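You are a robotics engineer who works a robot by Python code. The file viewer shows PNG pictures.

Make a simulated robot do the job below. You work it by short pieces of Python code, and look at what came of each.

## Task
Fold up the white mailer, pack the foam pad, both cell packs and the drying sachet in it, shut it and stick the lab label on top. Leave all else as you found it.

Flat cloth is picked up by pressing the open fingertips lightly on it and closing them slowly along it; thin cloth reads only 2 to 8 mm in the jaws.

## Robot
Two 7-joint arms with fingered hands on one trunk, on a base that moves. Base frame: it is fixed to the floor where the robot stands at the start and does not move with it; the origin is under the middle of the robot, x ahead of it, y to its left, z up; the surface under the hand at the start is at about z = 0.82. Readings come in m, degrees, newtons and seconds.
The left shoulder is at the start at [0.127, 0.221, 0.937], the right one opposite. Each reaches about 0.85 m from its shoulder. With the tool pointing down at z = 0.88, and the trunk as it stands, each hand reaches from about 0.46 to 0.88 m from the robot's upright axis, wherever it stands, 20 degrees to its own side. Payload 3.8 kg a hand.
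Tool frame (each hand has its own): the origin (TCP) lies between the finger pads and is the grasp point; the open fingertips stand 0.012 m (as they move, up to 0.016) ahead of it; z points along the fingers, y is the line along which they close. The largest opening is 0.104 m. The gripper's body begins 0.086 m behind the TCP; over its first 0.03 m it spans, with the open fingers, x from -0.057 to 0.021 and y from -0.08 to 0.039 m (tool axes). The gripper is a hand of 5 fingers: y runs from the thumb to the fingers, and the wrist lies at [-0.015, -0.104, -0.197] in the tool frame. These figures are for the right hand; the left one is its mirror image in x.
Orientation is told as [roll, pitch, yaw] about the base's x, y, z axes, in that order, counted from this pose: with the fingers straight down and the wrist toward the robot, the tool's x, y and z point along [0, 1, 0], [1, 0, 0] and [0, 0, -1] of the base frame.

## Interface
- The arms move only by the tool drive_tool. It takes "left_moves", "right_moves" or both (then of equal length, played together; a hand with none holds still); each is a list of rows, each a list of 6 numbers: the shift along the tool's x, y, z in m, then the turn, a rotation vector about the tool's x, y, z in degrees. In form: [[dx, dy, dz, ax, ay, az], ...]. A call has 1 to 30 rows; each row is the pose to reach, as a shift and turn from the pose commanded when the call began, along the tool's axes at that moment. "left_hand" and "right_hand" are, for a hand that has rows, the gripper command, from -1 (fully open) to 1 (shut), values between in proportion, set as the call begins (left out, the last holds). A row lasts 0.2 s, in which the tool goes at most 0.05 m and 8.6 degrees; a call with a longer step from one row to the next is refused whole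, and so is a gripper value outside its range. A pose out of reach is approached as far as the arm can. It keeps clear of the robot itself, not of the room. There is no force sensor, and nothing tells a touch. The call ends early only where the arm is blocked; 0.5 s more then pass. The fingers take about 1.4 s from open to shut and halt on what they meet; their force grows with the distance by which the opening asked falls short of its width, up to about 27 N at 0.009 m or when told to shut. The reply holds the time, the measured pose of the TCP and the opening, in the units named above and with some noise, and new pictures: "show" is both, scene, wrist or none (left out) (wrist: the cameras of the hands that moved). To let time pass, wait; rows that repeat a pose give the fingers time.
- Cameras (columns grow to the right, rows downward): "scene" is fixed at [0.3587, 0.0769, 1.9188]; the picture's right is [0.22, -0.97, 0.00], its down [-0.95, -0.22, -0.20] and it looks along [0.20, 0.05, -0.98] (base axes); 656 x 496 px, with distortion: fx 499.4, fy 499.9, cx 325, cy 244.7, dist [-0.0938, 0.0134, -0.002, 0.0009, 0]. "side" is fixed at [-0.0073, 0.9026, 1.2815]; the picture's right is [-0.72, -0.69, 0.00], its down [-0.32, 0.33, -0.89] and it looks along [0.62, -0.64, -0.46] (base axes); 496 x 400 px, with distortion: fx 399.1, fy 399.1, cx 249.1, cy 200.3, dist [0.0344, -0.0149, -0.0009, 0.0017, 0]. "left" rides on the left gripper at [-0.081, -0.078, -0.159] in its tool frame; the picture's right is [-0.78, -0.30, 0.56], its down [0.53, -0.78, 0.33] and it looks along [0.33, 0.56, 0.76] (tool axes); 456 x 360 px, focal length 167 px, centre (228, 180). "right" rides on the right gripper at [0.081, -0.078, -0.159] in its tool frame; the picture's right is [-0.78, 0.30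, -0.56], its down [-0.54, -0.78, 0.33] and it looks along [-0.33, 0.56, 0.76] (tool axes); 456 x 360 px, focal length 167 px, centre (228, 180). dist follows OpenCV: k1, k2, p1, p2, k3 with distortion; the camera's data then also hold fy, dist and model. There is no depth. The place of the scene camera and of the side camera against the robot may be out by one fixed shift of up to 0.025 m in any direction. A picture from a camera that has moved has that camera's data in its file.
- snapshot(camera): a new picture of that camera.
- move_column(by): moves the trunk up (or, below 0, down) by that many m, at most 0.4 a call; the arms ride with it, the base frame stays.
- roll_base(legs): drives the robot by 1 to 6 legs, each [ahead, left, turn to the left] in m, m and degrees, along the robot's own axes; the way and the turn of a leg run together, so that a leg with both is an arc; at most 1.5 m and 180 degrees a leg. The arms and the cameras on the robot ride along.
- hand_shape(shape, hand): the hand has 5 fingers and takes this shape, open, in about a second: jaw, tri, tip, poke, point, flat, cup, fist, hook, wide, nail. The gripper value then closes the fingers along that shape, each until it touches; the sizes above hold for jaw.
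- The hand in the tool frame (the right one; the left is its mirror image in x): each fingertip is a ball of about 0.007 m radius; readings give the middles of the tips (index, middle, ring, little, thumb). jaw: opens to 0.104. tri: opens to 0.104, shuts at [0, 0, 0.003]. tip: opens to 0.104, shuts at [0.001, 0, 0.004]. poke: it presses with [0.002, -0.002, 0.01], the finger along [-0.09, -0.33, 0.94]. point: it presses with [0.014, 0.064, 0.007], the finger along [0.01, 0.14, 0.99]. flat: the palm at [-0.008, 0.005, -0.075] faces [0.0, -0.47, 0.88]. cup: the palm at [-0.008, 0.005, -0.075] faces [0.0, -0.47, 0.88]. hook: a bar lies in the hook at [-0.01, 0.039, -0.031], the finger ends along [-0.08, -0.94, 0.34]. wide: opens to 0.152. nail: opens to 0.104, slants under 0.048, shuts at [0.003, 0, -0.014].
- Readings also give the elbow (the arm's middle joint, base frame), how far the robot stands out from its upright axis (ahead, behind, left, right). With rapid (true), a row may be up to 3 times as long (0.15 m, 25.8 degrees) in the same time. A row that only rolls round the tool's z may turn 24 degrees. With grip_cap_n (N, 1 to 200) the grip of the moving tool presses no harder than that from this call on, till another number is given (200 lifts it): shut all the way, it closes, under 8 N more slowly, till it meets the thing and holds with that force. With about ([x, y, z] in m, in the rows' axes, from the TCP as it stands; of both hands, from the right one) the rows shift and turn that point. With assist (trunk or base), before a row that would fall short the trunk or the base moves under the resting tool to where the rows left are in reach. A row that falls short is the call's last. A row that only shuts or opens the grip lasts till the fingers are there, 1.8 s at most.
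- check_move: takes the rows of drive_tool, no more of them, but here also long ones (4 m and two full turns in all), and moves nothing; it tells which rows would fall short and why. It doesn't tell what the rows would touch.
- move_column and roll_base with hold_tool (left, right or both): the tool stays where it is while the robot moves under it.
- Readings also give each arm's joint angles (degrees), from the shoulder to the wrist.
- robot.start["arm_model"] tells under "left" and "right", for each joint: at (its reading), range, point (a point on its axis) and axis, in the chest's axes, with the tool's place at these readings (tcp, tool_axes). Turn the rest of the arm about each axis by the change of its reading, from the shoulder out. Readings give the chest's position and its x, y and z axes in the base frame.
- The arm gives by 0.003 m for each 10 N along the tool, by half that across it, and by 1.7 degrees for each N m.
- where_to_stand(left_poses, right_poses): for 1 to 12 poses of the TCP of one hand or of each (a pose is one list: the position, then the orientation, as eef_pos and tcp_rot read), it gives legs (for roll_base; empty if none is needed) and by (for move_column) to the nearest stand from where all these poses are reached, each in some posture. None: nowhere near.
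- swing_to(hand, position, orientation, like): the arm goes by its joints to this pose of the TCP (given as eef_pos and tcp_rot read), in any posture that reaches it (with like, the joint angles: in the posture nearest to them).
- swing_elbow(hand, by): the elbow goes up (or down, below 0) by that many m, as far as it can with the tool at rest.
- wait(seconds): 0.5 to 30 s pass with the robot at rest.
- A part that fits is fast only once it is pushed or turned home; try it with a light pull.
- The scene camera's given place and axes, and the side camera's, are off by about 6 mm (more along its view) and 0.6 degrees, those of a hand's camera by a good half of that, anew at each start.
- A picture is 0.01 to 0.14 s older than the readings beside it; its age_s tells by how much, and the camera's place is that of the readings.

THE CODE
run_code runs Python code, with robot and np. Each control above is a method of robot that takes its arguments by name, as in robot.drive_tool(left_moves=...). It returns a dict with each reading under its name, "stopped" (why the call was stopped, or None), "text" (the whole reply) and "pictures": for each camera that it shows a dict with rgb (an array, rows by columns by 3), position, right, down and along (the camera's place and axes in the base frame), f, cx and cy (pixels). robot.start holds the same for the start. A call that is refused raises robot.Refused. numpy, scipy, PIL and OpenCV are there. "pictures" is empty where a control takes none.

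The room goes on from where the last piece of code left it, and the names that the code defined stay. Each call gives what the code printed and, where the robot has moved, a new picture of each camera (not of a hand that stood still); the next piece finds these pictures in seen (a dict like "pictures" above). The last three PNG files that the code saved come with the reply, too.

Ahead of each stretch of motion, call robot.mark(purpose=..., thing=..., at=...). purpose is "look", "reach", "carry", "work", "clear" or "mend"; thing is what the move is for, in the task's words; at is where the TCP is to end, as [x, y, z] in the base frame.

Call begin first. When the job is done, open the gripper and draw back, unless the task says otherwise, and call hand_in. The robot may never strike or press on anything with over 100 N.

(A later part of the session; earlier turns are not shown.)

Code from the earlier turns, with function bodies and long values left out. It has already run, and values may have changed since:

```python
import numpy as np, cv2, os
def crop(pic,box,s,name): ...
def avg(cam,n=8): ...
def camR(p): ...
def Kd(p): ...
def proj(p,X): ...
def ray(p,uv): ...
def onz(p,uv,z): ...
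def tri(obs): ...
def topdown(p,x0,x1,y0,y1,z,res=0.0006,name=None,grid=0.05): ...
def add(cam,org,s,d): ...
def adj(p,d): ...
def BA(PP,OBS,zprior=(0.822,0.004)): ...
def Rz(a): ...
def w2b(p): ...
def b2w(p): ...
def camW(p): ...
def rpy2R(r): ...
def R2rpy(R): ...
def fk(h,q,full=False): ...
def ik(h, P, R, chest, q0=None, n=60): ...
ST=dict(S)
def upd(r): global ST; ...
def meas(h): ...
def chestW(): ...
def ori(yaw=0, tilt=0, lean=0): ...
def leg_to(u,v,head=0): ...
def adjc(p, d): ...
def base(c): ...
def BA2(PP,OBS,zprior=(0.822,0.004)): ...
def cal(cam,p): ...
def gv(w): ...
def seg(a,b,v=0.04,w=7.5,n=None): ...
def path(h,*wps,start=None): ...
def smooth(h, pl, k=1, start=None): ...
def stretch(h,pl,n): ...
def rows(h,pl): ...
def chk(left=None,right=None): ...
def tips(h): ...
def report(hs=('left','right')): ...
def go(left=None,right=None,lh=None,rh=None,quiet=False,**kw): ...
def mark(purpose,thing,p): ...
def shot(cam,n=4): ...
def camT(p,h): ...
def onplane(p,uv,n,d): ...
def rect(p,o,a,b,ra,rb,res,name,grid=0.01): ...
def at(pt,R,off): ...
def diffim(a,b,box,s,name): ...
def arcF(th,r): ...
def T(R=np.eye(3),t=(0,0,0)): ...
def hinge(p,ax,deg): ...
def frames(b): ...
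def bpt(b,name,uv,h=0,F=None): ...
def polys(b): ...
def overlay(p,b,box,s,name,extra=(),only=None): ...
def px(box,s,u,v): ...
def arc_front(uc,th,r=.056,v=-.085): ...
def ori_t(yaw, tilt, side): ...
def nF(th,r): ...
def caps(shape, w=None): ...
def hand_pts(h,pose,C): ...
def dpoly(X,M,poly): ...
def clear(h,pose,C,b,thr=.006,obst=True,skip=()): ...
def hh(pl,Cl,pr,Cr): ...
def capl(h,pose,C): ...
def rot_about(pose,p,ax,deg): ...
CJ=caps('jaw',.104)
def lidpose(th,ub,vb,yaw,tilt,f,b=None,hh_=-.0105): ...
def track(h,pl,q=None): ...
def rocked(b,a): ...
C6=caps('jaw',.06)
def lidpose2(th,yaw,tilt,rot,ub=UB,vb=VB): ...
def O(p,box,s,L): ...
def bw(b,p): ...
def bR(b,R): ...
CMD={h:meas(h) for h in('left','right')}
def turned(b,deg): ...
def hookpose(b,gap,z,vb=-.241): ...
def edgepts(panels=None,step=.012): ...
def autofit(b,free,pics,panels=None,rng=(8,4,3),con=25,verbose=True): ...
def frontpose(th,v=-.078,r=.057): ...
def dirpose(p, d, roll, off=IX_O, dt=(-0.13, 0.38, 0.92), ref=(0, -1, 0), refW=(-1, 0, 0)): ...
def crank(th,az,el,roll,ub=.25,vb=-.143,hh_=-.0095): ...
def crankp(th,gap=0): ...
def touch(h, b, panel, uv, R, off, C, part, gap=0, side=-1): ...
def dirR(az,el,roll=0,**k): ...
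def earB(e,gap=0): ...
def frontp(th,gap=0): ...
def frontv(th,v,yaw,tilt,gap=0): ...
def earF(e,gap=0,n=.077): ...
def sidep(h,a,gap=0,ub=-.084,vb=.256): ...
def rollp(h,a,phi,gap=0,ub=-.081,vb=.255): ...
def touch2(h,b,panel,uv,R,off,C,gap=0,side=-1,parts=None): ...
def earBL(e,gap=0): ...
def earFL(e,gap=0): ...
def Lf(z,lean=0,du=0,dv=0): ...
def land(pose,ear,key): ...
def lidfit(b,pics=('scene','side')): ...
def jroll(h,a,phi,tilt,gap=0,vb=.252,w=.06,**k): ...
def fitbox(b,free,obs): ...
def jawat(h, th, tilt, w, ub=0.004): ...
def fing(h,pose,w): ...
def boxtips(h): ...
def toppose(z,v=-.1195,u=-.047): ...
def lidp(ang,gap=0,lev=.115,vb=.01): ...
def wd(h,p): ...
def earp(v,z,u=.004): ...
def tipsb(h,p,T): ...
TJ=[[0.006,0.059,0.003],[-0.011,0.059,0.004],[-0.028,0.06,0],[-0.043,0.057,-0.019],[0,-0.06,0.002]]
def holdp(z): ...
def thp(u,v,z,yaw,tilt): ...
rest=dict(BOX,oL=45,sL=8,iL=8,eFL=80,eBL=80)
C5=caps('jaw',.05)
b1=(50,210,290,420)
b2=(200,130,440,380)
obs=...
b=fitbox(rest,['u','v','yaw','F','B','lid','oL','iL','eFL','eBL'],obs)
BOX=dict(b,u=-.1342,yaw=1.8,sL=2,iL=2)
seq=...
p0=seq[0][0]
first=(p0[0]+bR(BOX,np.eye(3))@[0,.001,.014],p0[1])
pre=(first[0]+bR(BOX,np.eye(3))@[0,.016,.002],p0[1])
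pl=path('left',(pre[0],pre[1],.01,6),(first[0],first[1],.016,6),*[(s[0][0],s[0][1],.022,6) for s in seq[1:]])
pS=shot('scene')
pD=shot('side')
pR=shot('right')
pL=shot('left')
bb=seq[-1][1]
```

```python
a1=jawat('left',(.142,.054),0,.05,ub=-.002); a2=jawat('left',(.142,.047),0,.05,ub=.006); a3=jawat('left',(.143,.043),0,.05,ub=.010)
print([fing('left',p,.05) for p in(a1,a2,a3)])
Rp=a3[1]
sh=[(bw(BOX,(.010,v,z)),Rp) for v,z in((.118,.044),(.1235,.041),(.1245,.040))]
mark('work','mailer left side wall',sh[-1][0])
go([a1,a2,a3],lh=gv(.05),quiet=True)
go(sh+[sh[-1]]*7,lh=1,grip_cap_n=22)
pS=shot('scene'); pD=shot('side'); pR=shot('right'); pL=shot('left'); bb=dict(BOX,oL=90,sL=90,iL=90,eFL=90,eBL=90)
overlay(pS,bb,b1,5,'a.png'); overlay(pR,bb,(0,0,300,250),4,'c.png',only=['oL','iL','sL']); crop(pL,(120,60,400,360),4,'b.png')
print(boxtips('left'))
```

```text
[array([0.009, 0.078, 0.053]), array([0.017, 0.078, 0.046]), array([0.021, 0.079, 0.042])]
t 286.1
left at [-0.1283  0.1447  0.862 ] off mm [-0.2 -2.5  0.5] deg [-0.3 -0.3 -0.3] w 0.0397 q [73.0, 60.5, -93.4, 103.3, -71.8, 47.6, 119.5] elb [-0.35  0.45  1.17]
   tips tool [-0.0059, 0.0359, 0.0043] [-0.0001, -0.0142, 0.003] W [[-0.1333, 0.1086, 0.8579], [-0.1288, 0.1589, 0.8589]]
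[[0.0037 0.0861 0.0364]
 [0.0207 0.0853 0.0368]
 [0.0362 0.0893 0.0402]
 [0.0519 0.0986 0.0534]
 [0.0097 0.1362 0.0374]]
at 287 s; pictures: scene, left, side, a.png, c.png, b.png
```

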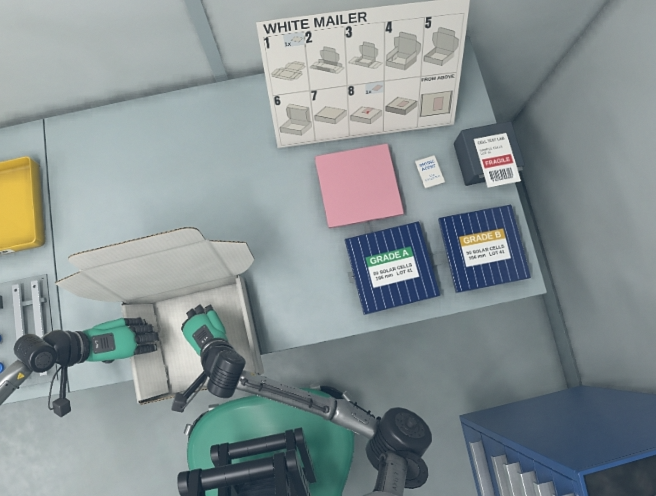

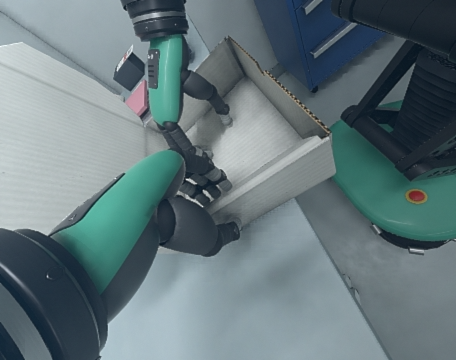

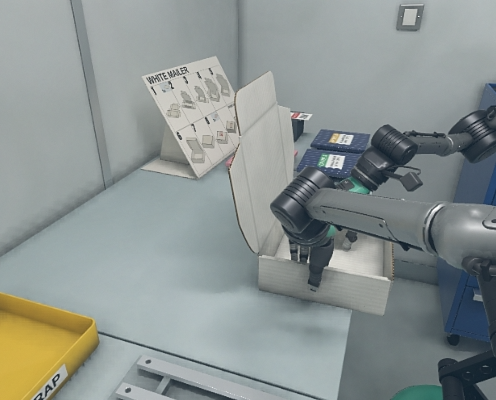

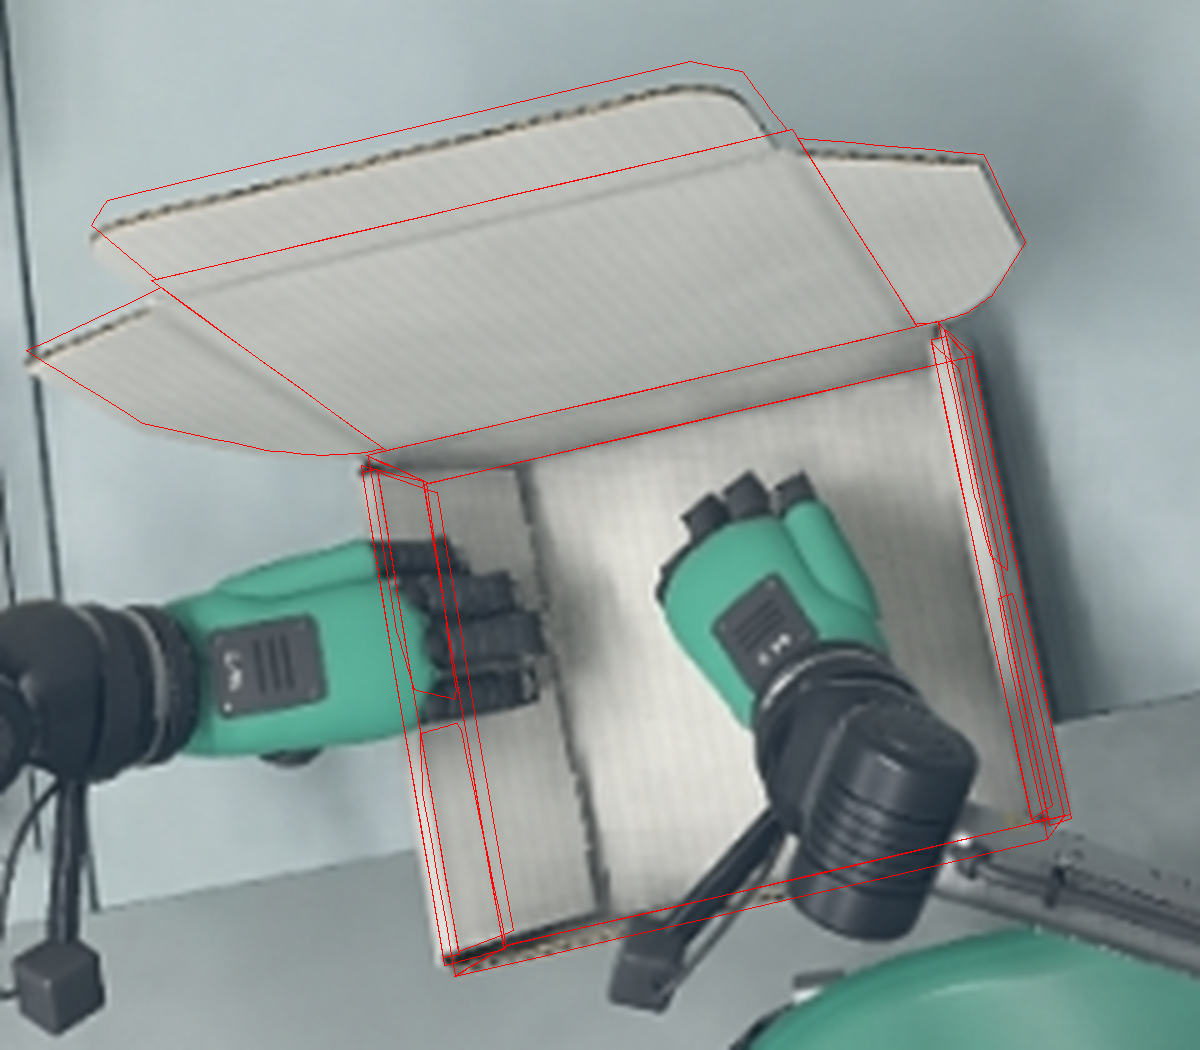

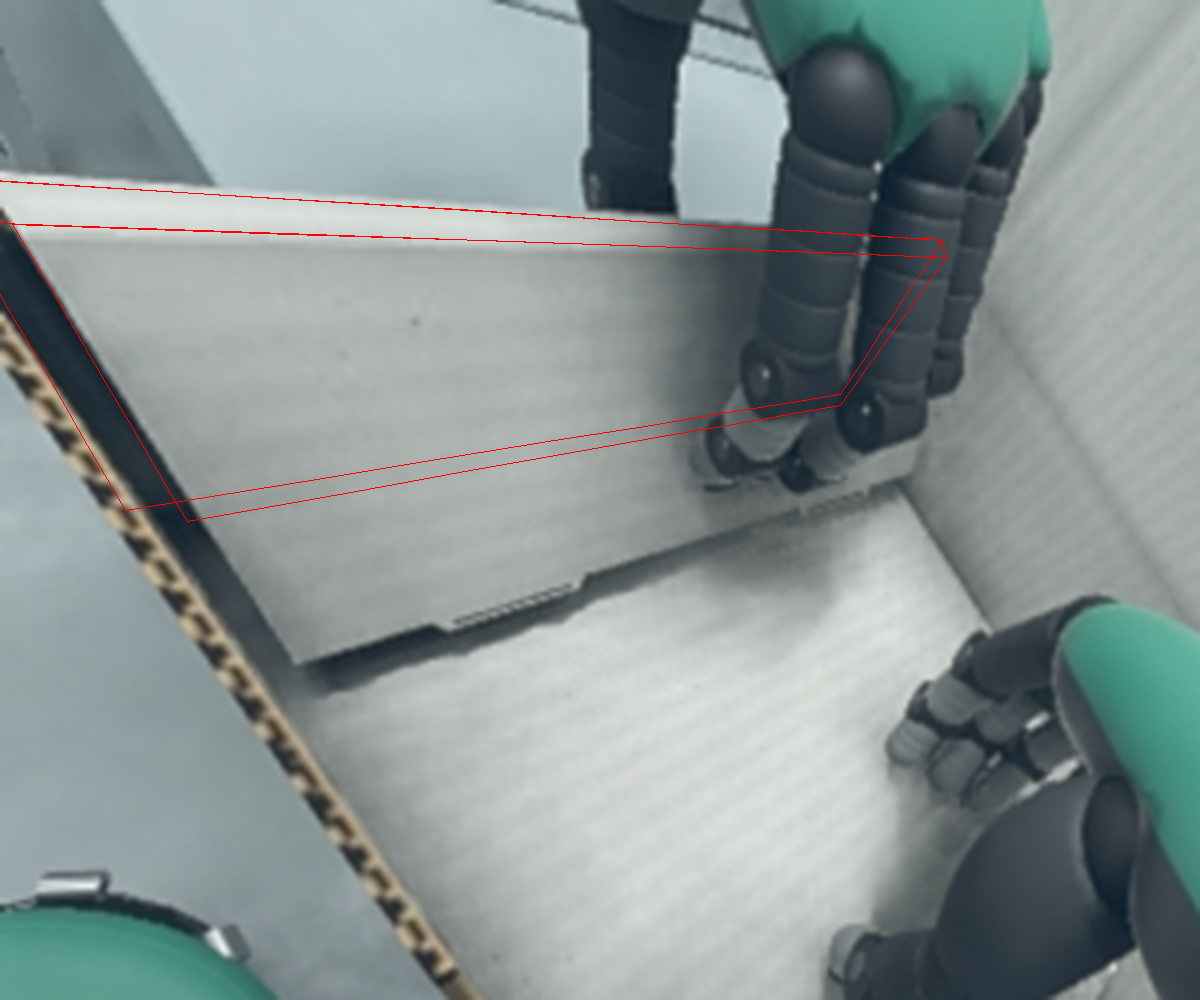

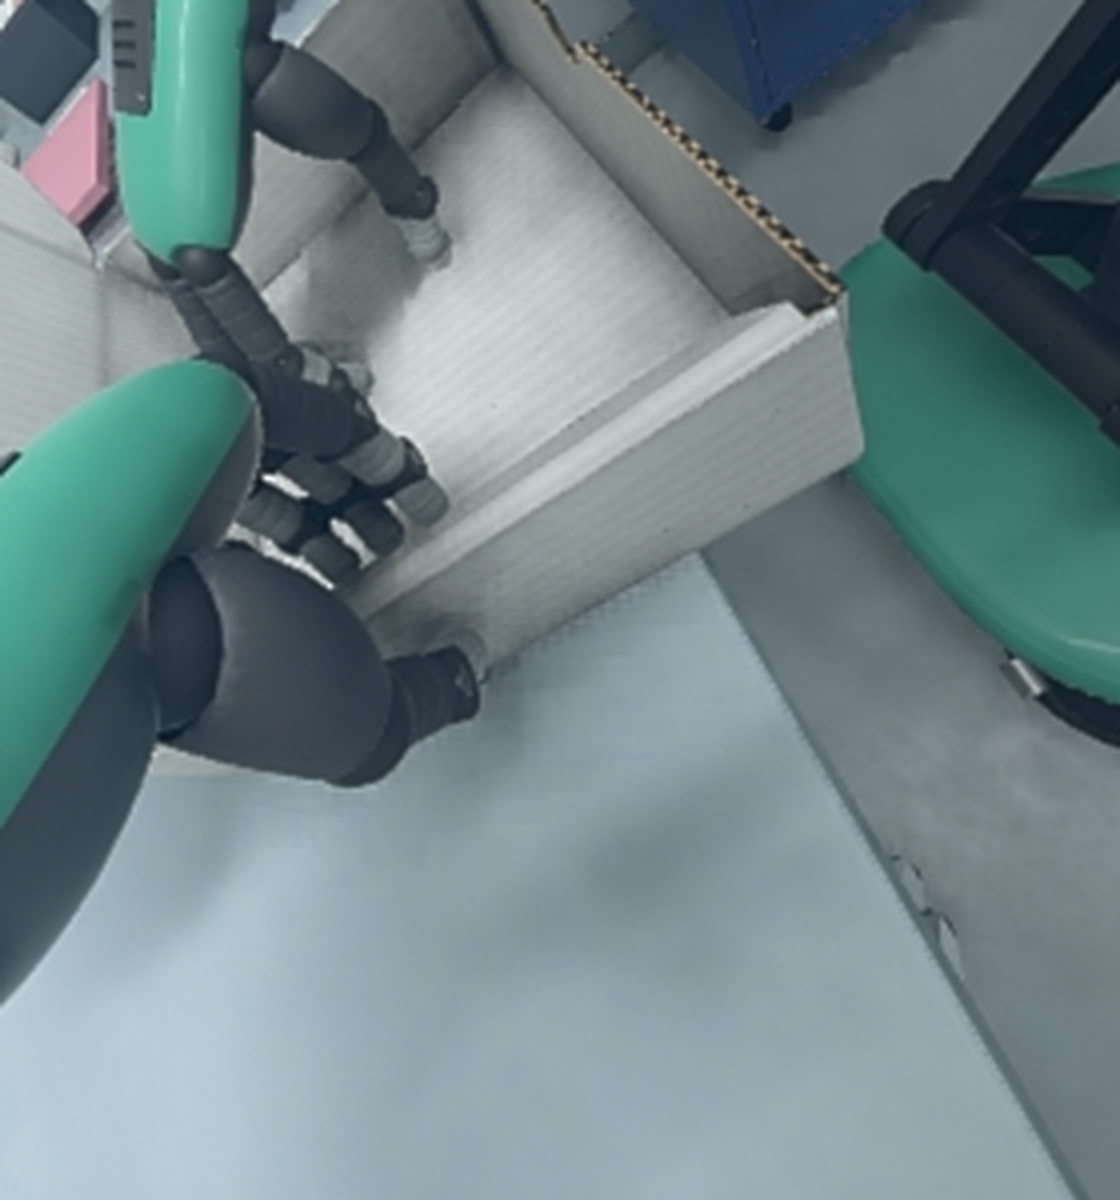

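```python
upd(robot.wait(seconds=1.2)); report(('left',)); print(boxtips('left'))
pR=shot('right'); overlay(pR,bb,(0,0,300,250),4,'c.png',only=['oL','iL','sL'])
```

```text
left at [-0.1286  0.145   0.8615] off mm [-0.5 -2.2  0. ] deg [-0.3 -0.2 -0.3] w 0.0382 q [72.9, 60.5, -93.5, 103.3, -71.8, 47.6, 119.6] elb [-0.35  0.45  1.17]
   tips tool [-0.0058, 0.0337, 0.0039] [0.0, -0.0121, 0.0015] W [[-0.1335, 0.1112, 0.8578], [-0.1289, 0.1571, 0.8599]]
[[0.0035 0.0886 0.0363]
 [0.0208 0.0882 0.0357]
 [0.036  0.0897 0.0397]
 [0.0519 0.0849 0.0521]
 [0.0095 0.1344 0.0384]]
at 288 s; pictures: scene, side, c.png
```

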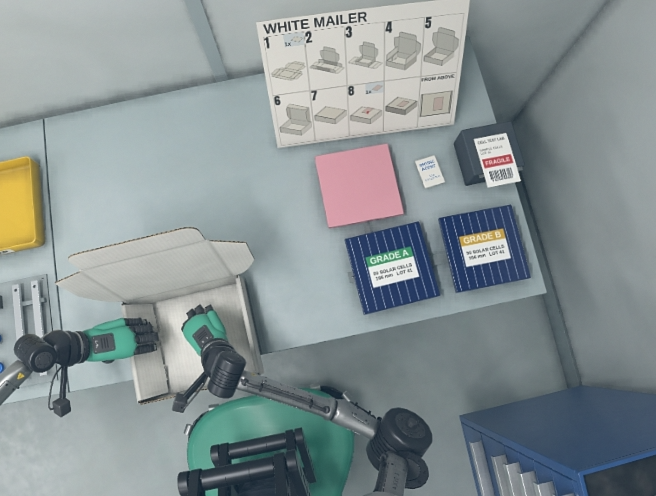

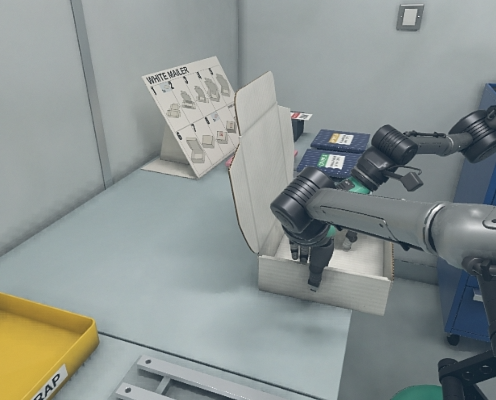

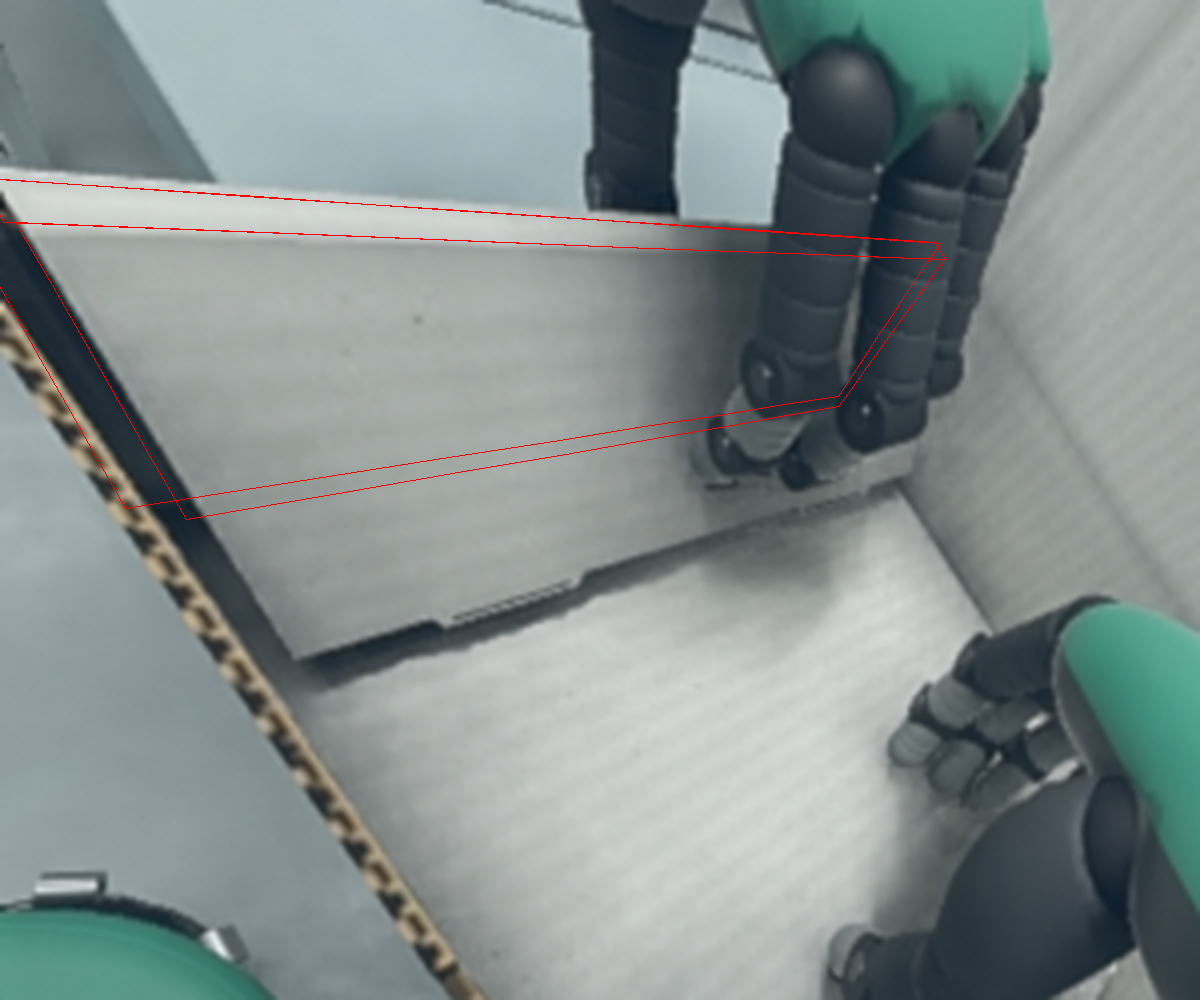

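```python
r=robot.wait(seconds=1.0); upd(r); print(np.array(ST['left_fingertips'])); report(('left','right')); print(r['text'])
```

```text
[[-0.0059  0.0346  0.004 ]
 [ 0.011   0.0349  0.0035]
 [ 0.0267  0.0325  0.0006]
 [ 0.0431  0.0414 -0.0115]
 [ 0.     -0.0121  0.0015]]
left at [-0.1286  0.1452  0.8616] off mm [-0.5 -2.1  0.1] deg [-0.3 -0.2 -0.2] w 0.0383 q [72.9, 60.5, -93.5, 103.3, -71.8, 47.6, 119.5] elb [-0.35  0.45  1.17]
   tips tool [-0.0059, 0.0346, 0.004] [0.0, -0.0121, 0.0015] W [[-0.1336, 0.1104, 0.8578], [-0.129, 0.1573, 0.86]]
right at [-0.1317 -0.0028  0.8342] off mm [2.8 1.1 7.7] deg [ 0.3 -0.3  0.1] w 0.0499 q [24.7, 26.7, -53.4, 113.4, 15.4, -69.9, 30.3] elb [-0.4  -0.34  0.98]
   tips tool [0.0056, 0.0312, 0.0041] [-0.0003, -0.0331, 0.0025] W [[-0.1074, 0.0175, 0.8303], [-0.1603, -0.0194, 0.8315]]
time: 289.0
left_eef_pos: [0.2601, 0.4604, 0.8616]
left_tcp_rot: [0.2, -0.3, -63.6]
left_width: 0.0383
left_shape: jaw
left_fingertips: [[-0.0059, 0.0346, 0.004], [0.011, 0.0349, 0.0035], [0.0267, 0.0325, 0.0006], [0.0431, 0.0414, -0.0115], [0.0, -0.0121, 0.0015]]
left_joint angles: [72.9, 60.5, -93.5, 103.3, -71.8, 47.6, 119.5]
left_elbow: [-0.0722, 0.6466, 1.1684]
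right_eef_pos: [0.3194, 0.3248, 0.8342]
right_tcp_rot: [0.1, -0.4, 54.5]
right_width: 0.0499
right_shape: jaw
right_fingertips: [[0.0056, 0.0312, 0.0041], [-0.011, 0.0325, 0.0041], [-0.0269, 0.0332, -0.0003], [-0.0429, 0.0356, -0.0115], [-0.0003, -0.0331, 0.0025]]
right_joint angles: [24.7, 26.7, -53.4, 113.4, 15.4, -69.9, 30.3]
right_elbow: [0.2182, -0.0942, 0.9809]
trunk travel left (down, up): [-0.304, 0.153]
robot x, y, heading: [-0.0471, 0.148, 24.5]
stands out: [0.478, 0.365, 0.529, 0.401]
chest position: [-0.0606, 0.1444, 1.2327]
chest axes: [[0.9075, 0.4155, -0.0617], [-0.4163, 0.9092, 0.0004], [0.0562, 0.0253, 0.9981]]
at 289 s; pictures: scene, side
```

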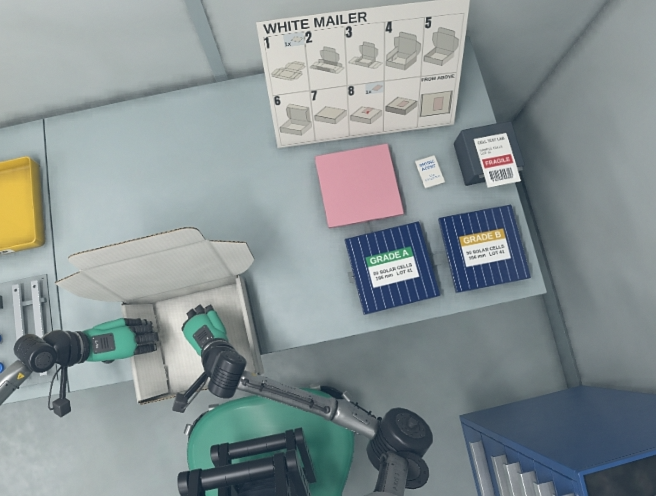

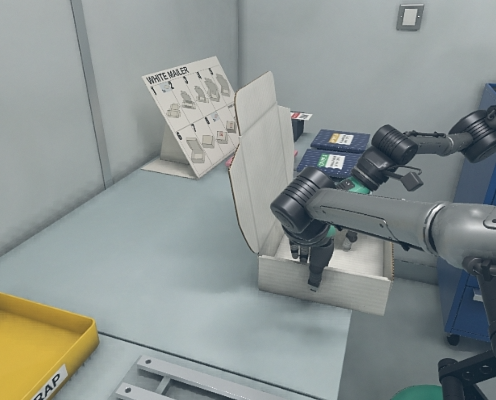

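```python
p=(bw(BOX,(.010,.128,.040)),Rp)
mark('work','mailer left side wall',p[0])
go([p]*5,lh=1,grip_cap_n=200); print(np.array(ST['left_fingertips'])); print(boxtips('left'))
pR=shot('right'); overlay(pR,bb,(0,0,300,250),4,'c.png',only=['oL','iL','sL'])
```

```text
t 290.1
left at [-0.1286  0.1474  0.8616] off mm [-0.4 -3.4  0.1] deg [-0.4 -0.2 -0.3] w 0.0382 q [72.8, 60.9, -93.4, 103.3, -71.5, 47.8, 119.0] elb [-0.35  0.45  1.17]
   tips tool [-0.0059, 0.0346, 0.004] [0.0001, -0.0114, 0.0019] W [[-0.1336, 0.1126, 0.8578], [-0.1288, 0.1587, 0.8596]]
[[-0.0059  0.0346  0.004 ]
 [ 0.011   0.0349  0.0035]
 [ 0.0266  0.0329  0.0009]
 [ 0.0412  0.0412 -0.012 ]
 [ 0.0001 -0.0114  0.0019]]
[[0.0034 0.0901 0.0363]
 [0.0203 0.0897 0.0369]
 [0.0359 0.0916 0.0395]
 [0.0504 0.0833 0.0525]
 [0.0097 0.136  0.0381]]
at 290 s; pictures: scene, side, c.png
```

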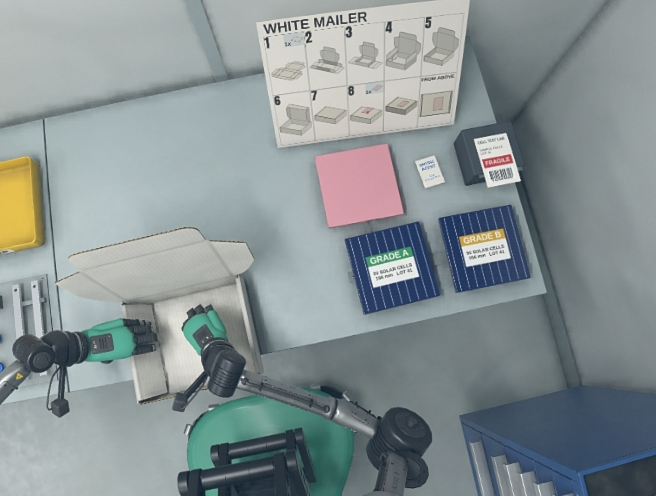

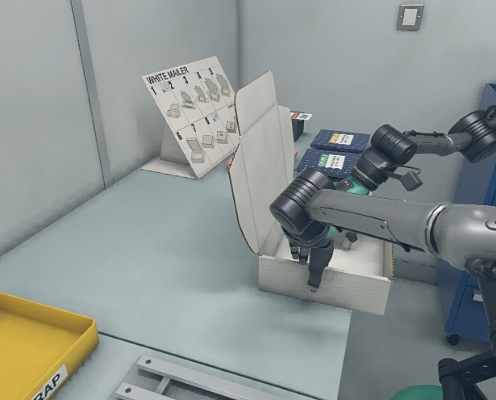

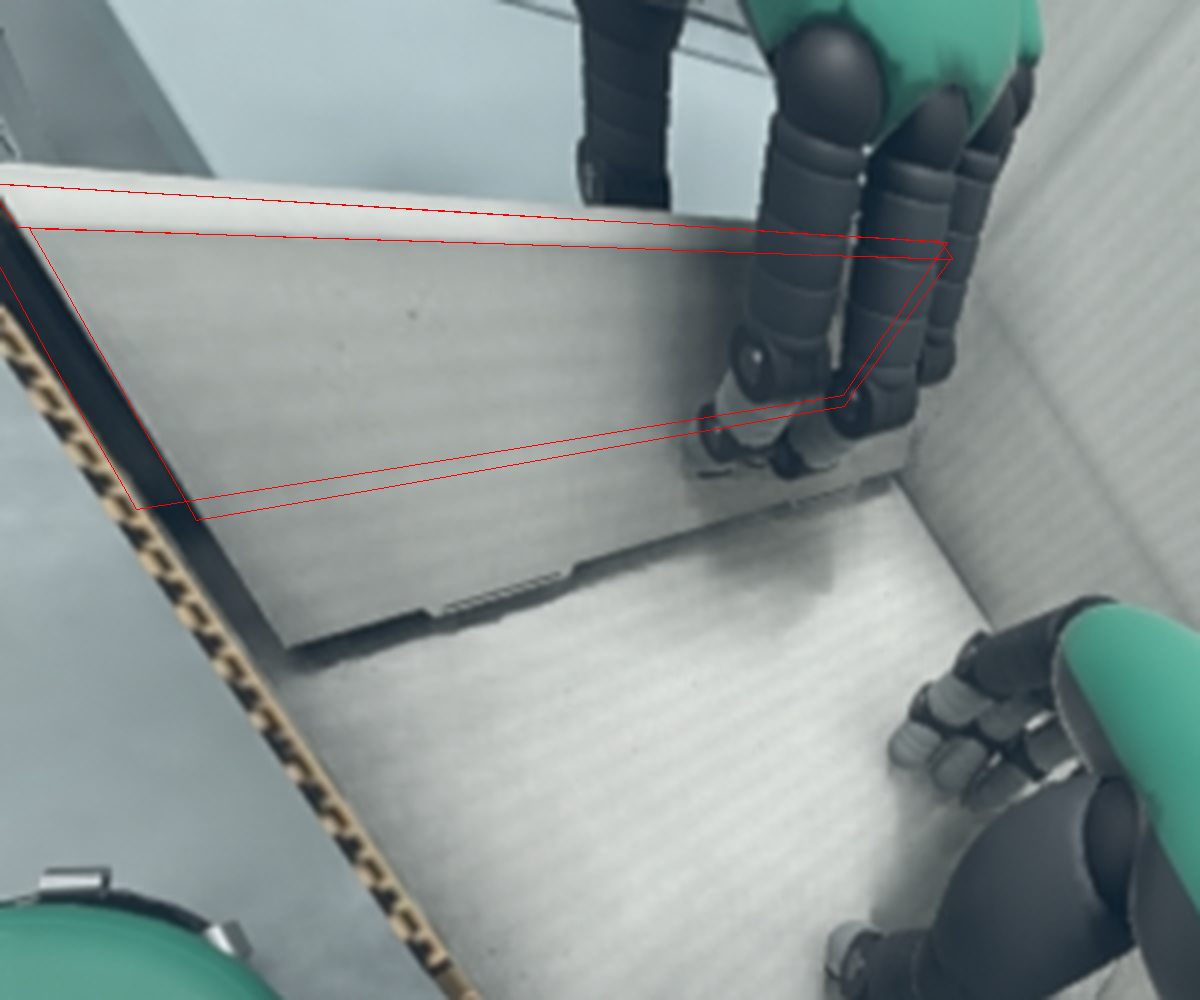

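```python
CL=caps('jaw',.055); CL2=caps('jaw',.01); C5=caps('jaw',.05)
IX5=np.array([.006,.032,.004])
half=dict(BOX,oL=88,sL=72,iL=73,eFL=90,eBL=90); done=dict(BOX,oL=90,sL=90,iL=90,eFL=90,eBL=90)
pLm=meas('left')
for yaw,tilt,ln,u in [(52,15,0,-.055),(55,20,0,-.052),(60,20,0,-.056),(65,20,0,-.06),(55,20,-8,-.05),(60,22,-8,-.055)]:
    R=bR(BOX,ori(yaw,tilt,ln))
    a=at(bw(BOX,(u,.075,.034)),R,IX5); c=at(bw(BOX,(u,.110,.032)),R,IX5)
    print(yaw,tilt,ln,u,clear('right',a,C5,half,.008),clear('right',c,C5,done,.008,skip=('eFL','oL'),obst=False),hh(pLm,CL,a,C5),hh(pLm,CL,c,C5),hh(pLm,CL2,c,C5),wd('right',c))
```

```text
52 15 0 -0.055 {'thumb/F': -4, 'thenar/F': 4, 'index/iL': 5} {'thumb/base': 8, 'thumb/F': -4, 'thenar/F': 2, 'middle/sL': -1, 'index/sL': -6, 'middle/iL': -1, 'index/iL': -8} (10, 'index', 'ring') (-1, 'index', 'little') (1, 'index', 'little') 0.377
55 20 0 -0.052 {'thumb/base': 5, 'thumb/F': 0, 'thenar/F': -1, 'index/iL': 5} {'thumb/base': 3, 'thumb/F': -1, 'thenar/F': -2, 'middle/sL': 1, 'index/sL': -4, 'middle/iL': 0, 'index/iL': -6} (10, 'index', 'ring') (-3, 'index', 'little') (-1, 'index', 'little') 0.382
60 20 0 -0.056 {'thumb/base': 5, 'thumb/F': 2, 'thenar/F': 1, 'index/iL': 5} {'thumb/base': 3, 'thumb/F': 2, 'thenar/F': 0, 'middle/sL': 0, 'index/sL': -4, 'middle/iL': -1, 'index/iL': -6} (10, 'index', 'ring') (-2, 'index', 'little') (-1, 'index', 'little') 0.386
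65 20 0 -0.06 {'thumb/base': 5, 'thumb/F': 5, 'thenar/F': 3, 'index/iL': 5} {'thumb/base': 3, 'thumb/F': 5, 'thenar/F': 2, 'middle/sL': -2, 'index/sL': -4, 'middle/iL': -3, 'index/iL': -6} (12, 'index', 'ring') (-1, 'index', 'little') (0, 'index', 'little') 0.391
55 20 -8 -0.05 {'thumb/base': 6, 'thumb/F': -2, 'thenar/F': -2, 'index/iL': 5} {'thumb/base': 4, 'thumb/F': -2, 'thenar/F': -4, 'middle/sL': -2, 'index/sL': -7, 'middle/iL': -2, 'index/iL': -8} (10, 'index', 'ring') (0, 'index', 'little') (-1, 'index', 'little') 0.378
60 22 -8 -0.055 {'thumb/base': 4, 'thumb/F': -1, 'thenar/F': -4, 'index/iL': 5} {'thumb/base': 2, 'thumb/F': -2, 'thenar/F': -6, 'middle/sL': -2, 'index/sL': -6, 'middle/iL': -2, 'index/iL': -7} (14, 'index', 'ring') (4, 'index', 'little') (2, 'index', 'little') 0.381
at 290 s; pictures: none, as the robot has not moved
```

```python
IXJ=np.array([.006,.059,.003])
for yaw,tilt,ln,u in [(15,0,15,-.045),(15,-5,15,-.045),(25,0,12,-.045),(30,0,10,-.045),(20,0,8,-.045),(35,0,8,-.045),(25,5,15,-.04)]:
    R=bR(BOX,ori(yaw,tilt,ln))
    a=at(bw(BOX,(u,.07,.034)),R,IXJ); c=at(bw(BOX,(u,.109,.032)),R,IXJ)
    print(yaw,tilt,ln,u,clear('right',a,CJ,half,.012),clear('right',c,CJ,done,.012,skip=('eFL','oL'),obst=False),hh(pLm,CL,a,CJ),hh(pLm,CL,c,CJ),hh(pLm,CL2,c,CJ),wd('right',c))
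for yaw,tilt,ln in[(13,-10,0),(20,-8,4),(25,-8,0)]:
    R=bR(BOX,ori(yaw,tilt,ln)); c=at(bw(BOX,(-.047,.119,.072)),R,IXJ)
    print('top',yaw,tilt,ln,clear('right',c,CJ,done,.012,obst=False),hh(pLm,CL2,c,CJ))
```

```text
15 0 15 -0.045 {'index/iL': 8} {'index/sL': 8, 'index/iL': 0} (26, 'index', 'middle') (17, 'index', 'middle') (15, 'index', 'middle') 0.368
15 -5 15 -0.045 {'index/iL': 8} {'index/sL': 7, 'index/iL': 0} (23, 'index', 'middle') (14, 'index', 'middle') (11, 'index', 'middle') 0.372
25 0 12 -0.045 {'index/iL': 8} {'index/sL': 6, 'index/iL': 0} (21, 'index', 'middle') (11, 'index', 'ring') (12, 'index', 'middle') 0.367
30 0 10 -0.045 {'index/iL': 8} {'index/sL': 5, 'index/iL': 0} (19, 'index', 'middle') (7, 'index', 'ring') (11, 'index', 'middle') 0.369
20 0 8 -0.045 {'index/iL': 8} {'index/sL': 4, 'index/iL': 0} (22, 'index', 'middle') (14, 'index', 'ring') (14, 'index', 'middle') 0.372
35 0 8 -0.045 {'index/iL': 8} {'index/sL': 4, 'middle/iL': 12, 'index/iL': 0} (16, 'index', 'middle') (5, 'index', 'ring') (7, 'index', 'ring') 0.37
25 5 15 -0.04 {'thenar/F': 11, 'index/iL': 8} {'thenar/F': 9, 'index/sL': 9, 'index/iL': 0} (22, 'index', 'middle') (10, 'index', 'ring') (10, 'index', 'middle') 0.365
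top 13 -10 0 {'index/eFL': -3, 'index/oL': -1, 'middle/sL': 8, 'index/sL': -8, 'middle/iL': 7, 'index/iL': -6} (8, 'palm', 'middle')
top 20 -8 4 {'index/eFL': -3, 'index/oL': -1, 'middle/sL': 7, 'index/sL': -8, 'middle/iL': 6, 'index/iL': -6} (7, 'palm', 'middle')
top 25 -8 0 {'index/eFL': -3, 'index/oL': -1, 'middle/sL': 7, 'index/sL': -8, 'middle/iL': 6, 'index/iL': -6} (7, 'palm', 'ring')
at 290 s; pictures: none, as the robot has not moved
```

```python
r0=CMD['right']
Rr=bR(BOX,ori(15,0,15))
mark('reach','mailer left inner wall',at(bw(BOX,(-.048,.068,.034)),Rr,IXJ)[0])
go(None,[(r0[0]+[0,0,.016],r0[1]),(r0[0]+[-.004,.003,.04],bR(BOX,ori(26,-5,2)))],quiet=True)
print(np.array(ST['left_fingertips']))
over=at(bw(BOX,(-.04,.045,.066)),bR(BOX,ori(18,-14,10)),IXJ); a=at(bw(BOX,(-.048,.064,.036)),Rr,IXJ)
up=(r0[0]+[-.02,.02,.07],bR(BOX,ori(23,-11,5)))
pl=smooth('right',path('right',(up[0],up[1],.025,6),(over[0],over[1],.03,6),(a[0],a[1],.02,6)),1)
for p in pl: print(tipsb('right',p,TJ)[[0,4]].tolist(),clear('right',p,CJ,half,.012),hh(pLm,CL,p,CJ))
print(robot.check_move(right_moves=rows('right',pl))['text']); report(('left',))
```

```text
[[-0.0059  0.0326  0.0039]
 [ 0.0112  0.0338  0.0042]
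 [ 0.0268  0.0329  0.0002]
 [ 0.0412  0.0412 -0.012 ]
 [ 0.0005 -0.0124  0.0018]]
[[0.0373, 0.0157, 0.0492], [-0.0669, -0.0396, 0.0663]] {} (38, 'middle', 'index')
[[0.0257, 0.0233, 0.0587], [-0.0787, -0.0297, 0.0807]] {} (27, 'middle', 'index')
[[0.0064, 0.0306, 0.0629], [-0.0986, -0.0201, 0.0877]] {'thumb/F': 12} (20, 'middle', 'index')
[[-0.0168, 0.0378, 0.0645], [-0.1224, -0.0106, 0.091]] {} (22, 'index', 'index')
[[-0.0347, 0.0449, 0.0631], [-0.1416, -0.0012, 0.0885]] {} (25, 'index', 'index')
[[-0.0423, 0.0516, 0.056], [-0.1516, 0.0081, 0.0746]] {} (28, 'index', 'index')
[[-0.045, 0.058, 0.046], [-0.1567, 0.0176, 0.055]] {} (30, 'index', 'index')
[[-0.048, 0.064, 0.036], [-0.1614, 0.0274, 0.0354]] {} (33, 'index', 'middle')
every row is in reach
right fingertips at the last pose, as now bent (base frame): [[0.215, 0.365, 0.858], [0.226, 0.353, 0.853], [0.238, 0.341, 0.853], [0.251, 0.329, 0.861], [0.171, 0.317, 0.857]]
left at [-0.127   0.1513  0.8618] off mm [1.2 0.5 0.3] deg [-0.3 -0.1 -0.2] w 0.0379 q [72.8, 61.1, -93.3, 103.3, -71.4, 47.8, 118.8] elb [-0.35  0.45  1.17]
   tips tool [-0.0059, 0.0326, 0.0039] [0.0005, -0.0124, 0.0018] W [[-0.132, 0.1185, 0.8581], [-0.1269, 0.1637, 0.8599]]
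at 291 s; pictures: scene, right, side
```

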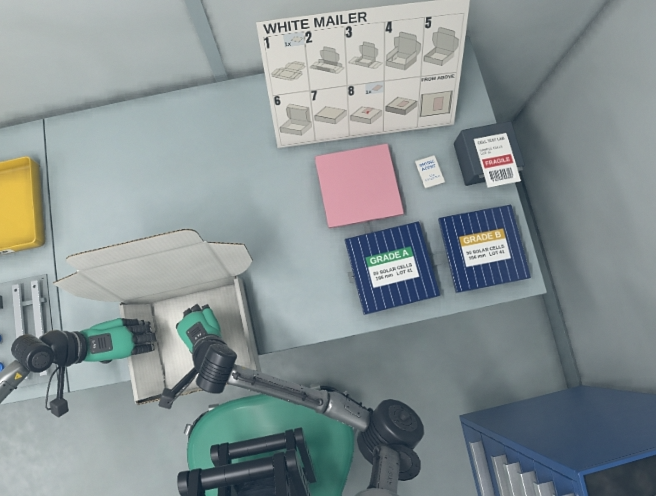

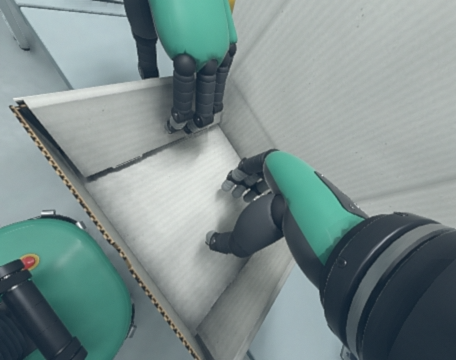

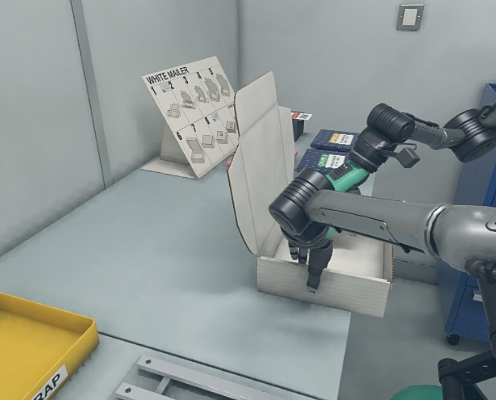

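```python
pS=shot('scene'); pD=shot('side'); pR=shot('right'); pL=shot('left')
b=dict(half,v=half['v']+.005)
crop(pR,(0,60,260,260),5,'c.png'); overlay(pS,b,b1,5,'a.png'); crop(pL,(170,40,370,280),5,'b.png')
```

```text
at 291 s; pictures: c.png, a.png, b.png
```

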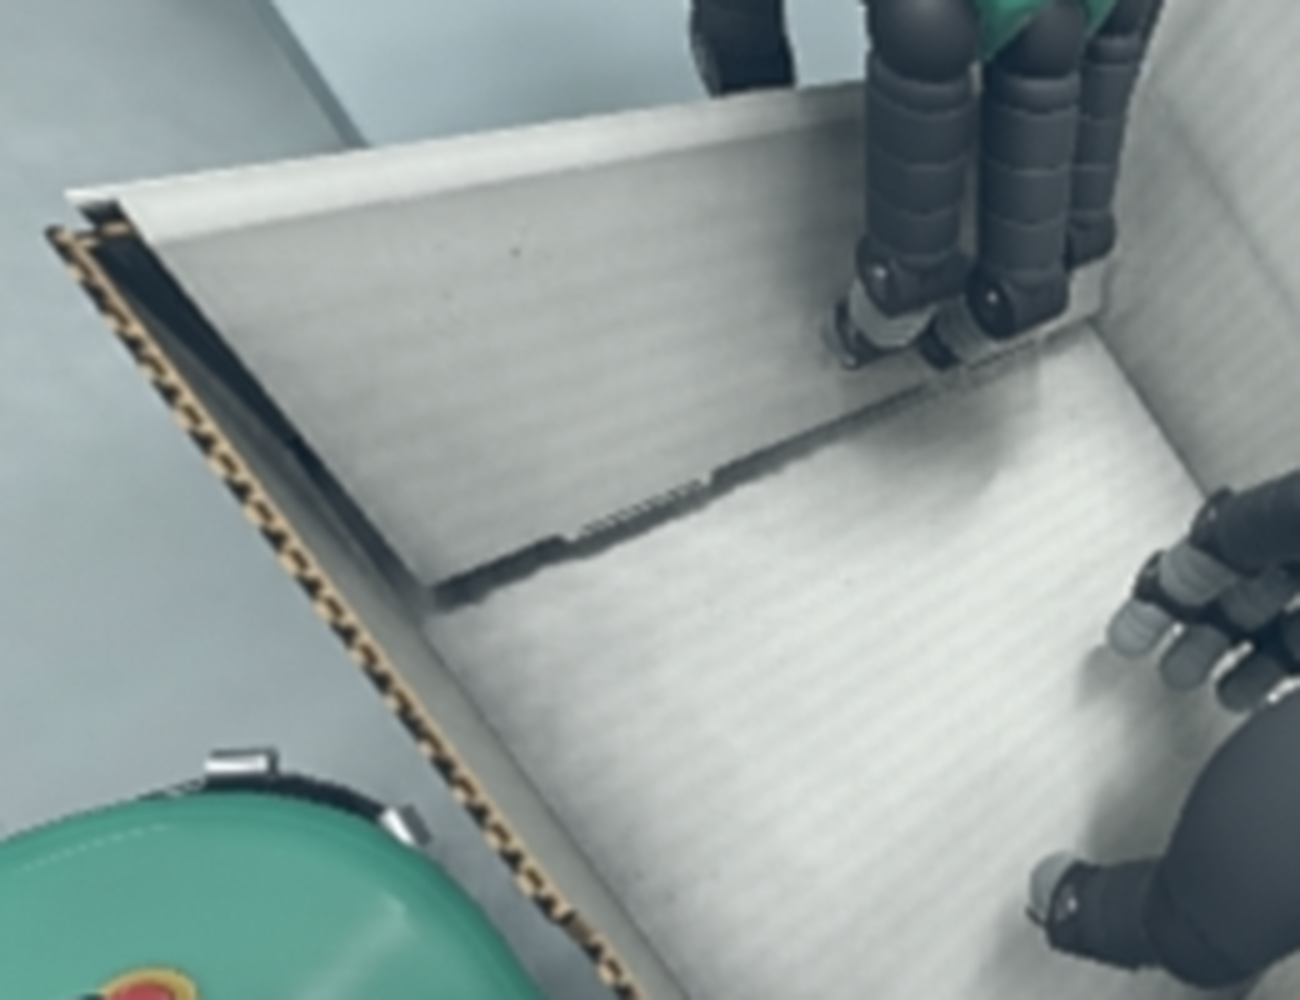

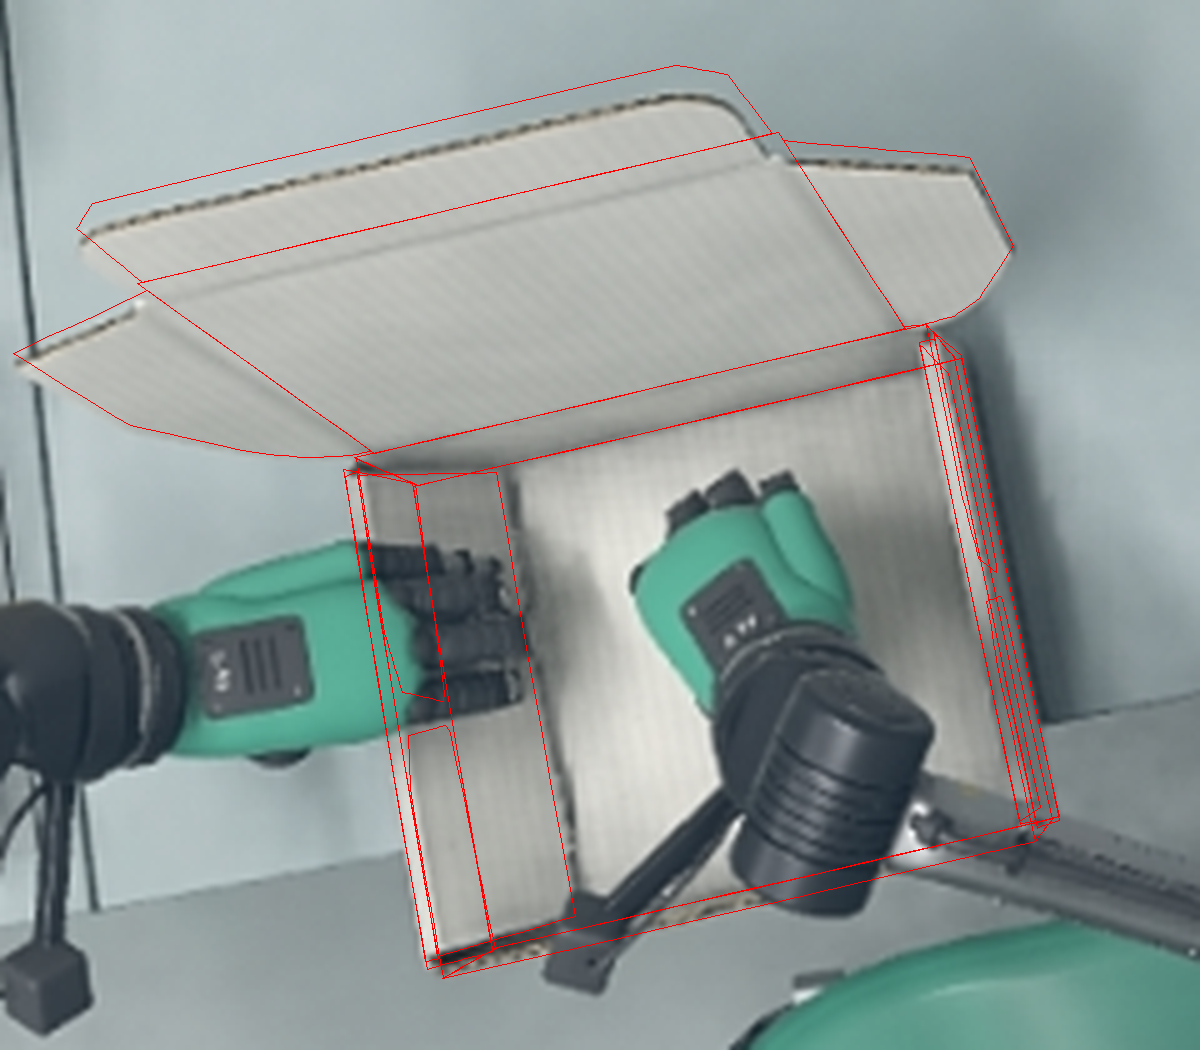

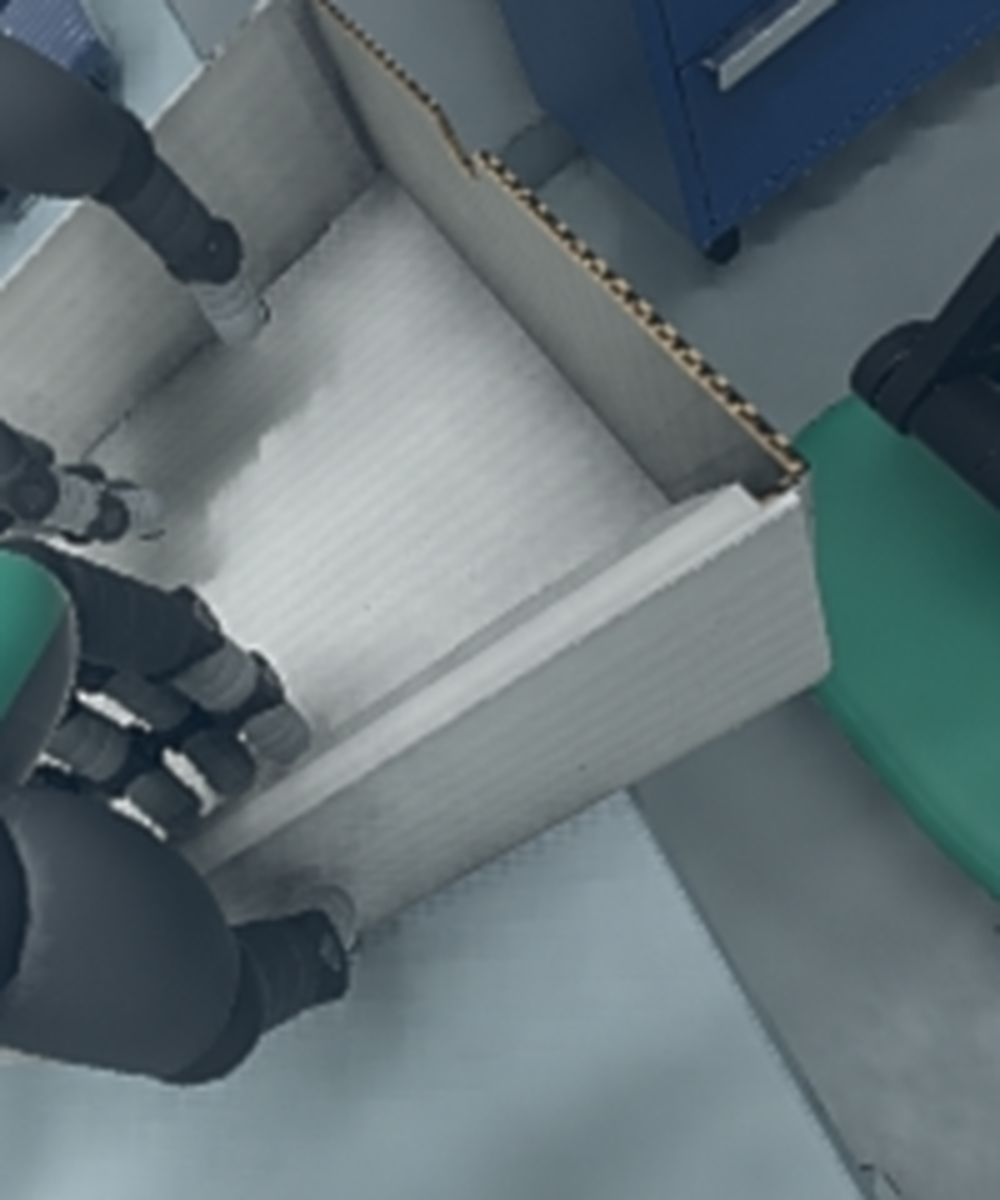

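```python
BOX=dict(BOX,v=BOX['v']+.005,F=86,B=87,oL=89,sL=85,iL=60,eFL=90,eBL=90)
over=at(bw(BOX,(-.04,.04,.066)),bR(BOX,ori(18,-14,10)),IXJ); a=at(bw(BOX,(-.046,.064,.036)),Rr,IXJ)
pl=smooth('right',path('right',(up[0],up[1],.025,6),(over[0],over[1],.03,6),(a[0],a[1],.02,6)),1)
push=[at(bw(BOX,(-.046,v,z)),Rr,IXJ) for v,z in((.075,.033),(.084,.031),(.092,.030),(.099,.030),(.105,.030))]
mark('work','mailer left inner wall',push[-1][0])
go(None,pl+push,rh=-1); report(('left',)); print(np.array(ST['left_fingertips'])); print(boxtips('left'),boxtips('right')[0])
pS=shot('scene'); pR=shot('right'); pL=shot('left')
crop(pR,(60,0,360,300),4,'c.png'); overlay(pS,BOX,b1,5,'a.png'); crop(pL,(170,40,370,280),5,'b.png')
```

```text
t 294.4
right at [-0.2362  0.1067  0.8535] off mm [ 1.9 -0.9  0.7] deg [ 0.1 -0.3 -0.7] w 0.0969 q [15.4, 14.9, -63.0, 119.7, -3.2, -77.2, 56.5] elb [-0.44 -0.28  0.95]
   tips tool [0.0038, 0.0558, 0.0035] [0.0005, -0.0588, 0.0023] W [[-0.1838, 0.1266, 0.8514], [-0.293, 0.0915, 0.8511]]
left at [-0.1272  0.1516  0.8612] off mm [ 1.   0.8 -0.3] deg [-0.1 -0.2 -0.2] w 0.025 q [72.8, 61.1, -93.3, 103.0, -71.3, 48.0, 118.5] elb [-0.36  0.45  1.17]
   tips tool [-0.0066, 0.0244, 0.0025] [0.0012, -0.0058, 0.0015] W [[-0.1331, 0.127, 0.8587], [-0.1262, 0.1574, 0.8597]]
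[[-0.0066  0.0244  0.0025]
 [ 0.0113  0.0261  0.003 ]
 [ 0.0288  0.0262  0.0005]
 [ 0.0429  0.0417 -0.0118]
 [ 0.0012 -0.0058  0.0015]]
[[0.0042 0.0994 0.0372]
 [0.0221 0.0977 0.0368]
 [0.0396 0.0975 0.0393]
 [0.0536 0.082  0.0517]
 [0.0121 0.1296 0.0382]] [-0.0465  0.1007  0.0299]
at 295 s; pictures: scene, right, left, side, c.png, a.png, b.png
```

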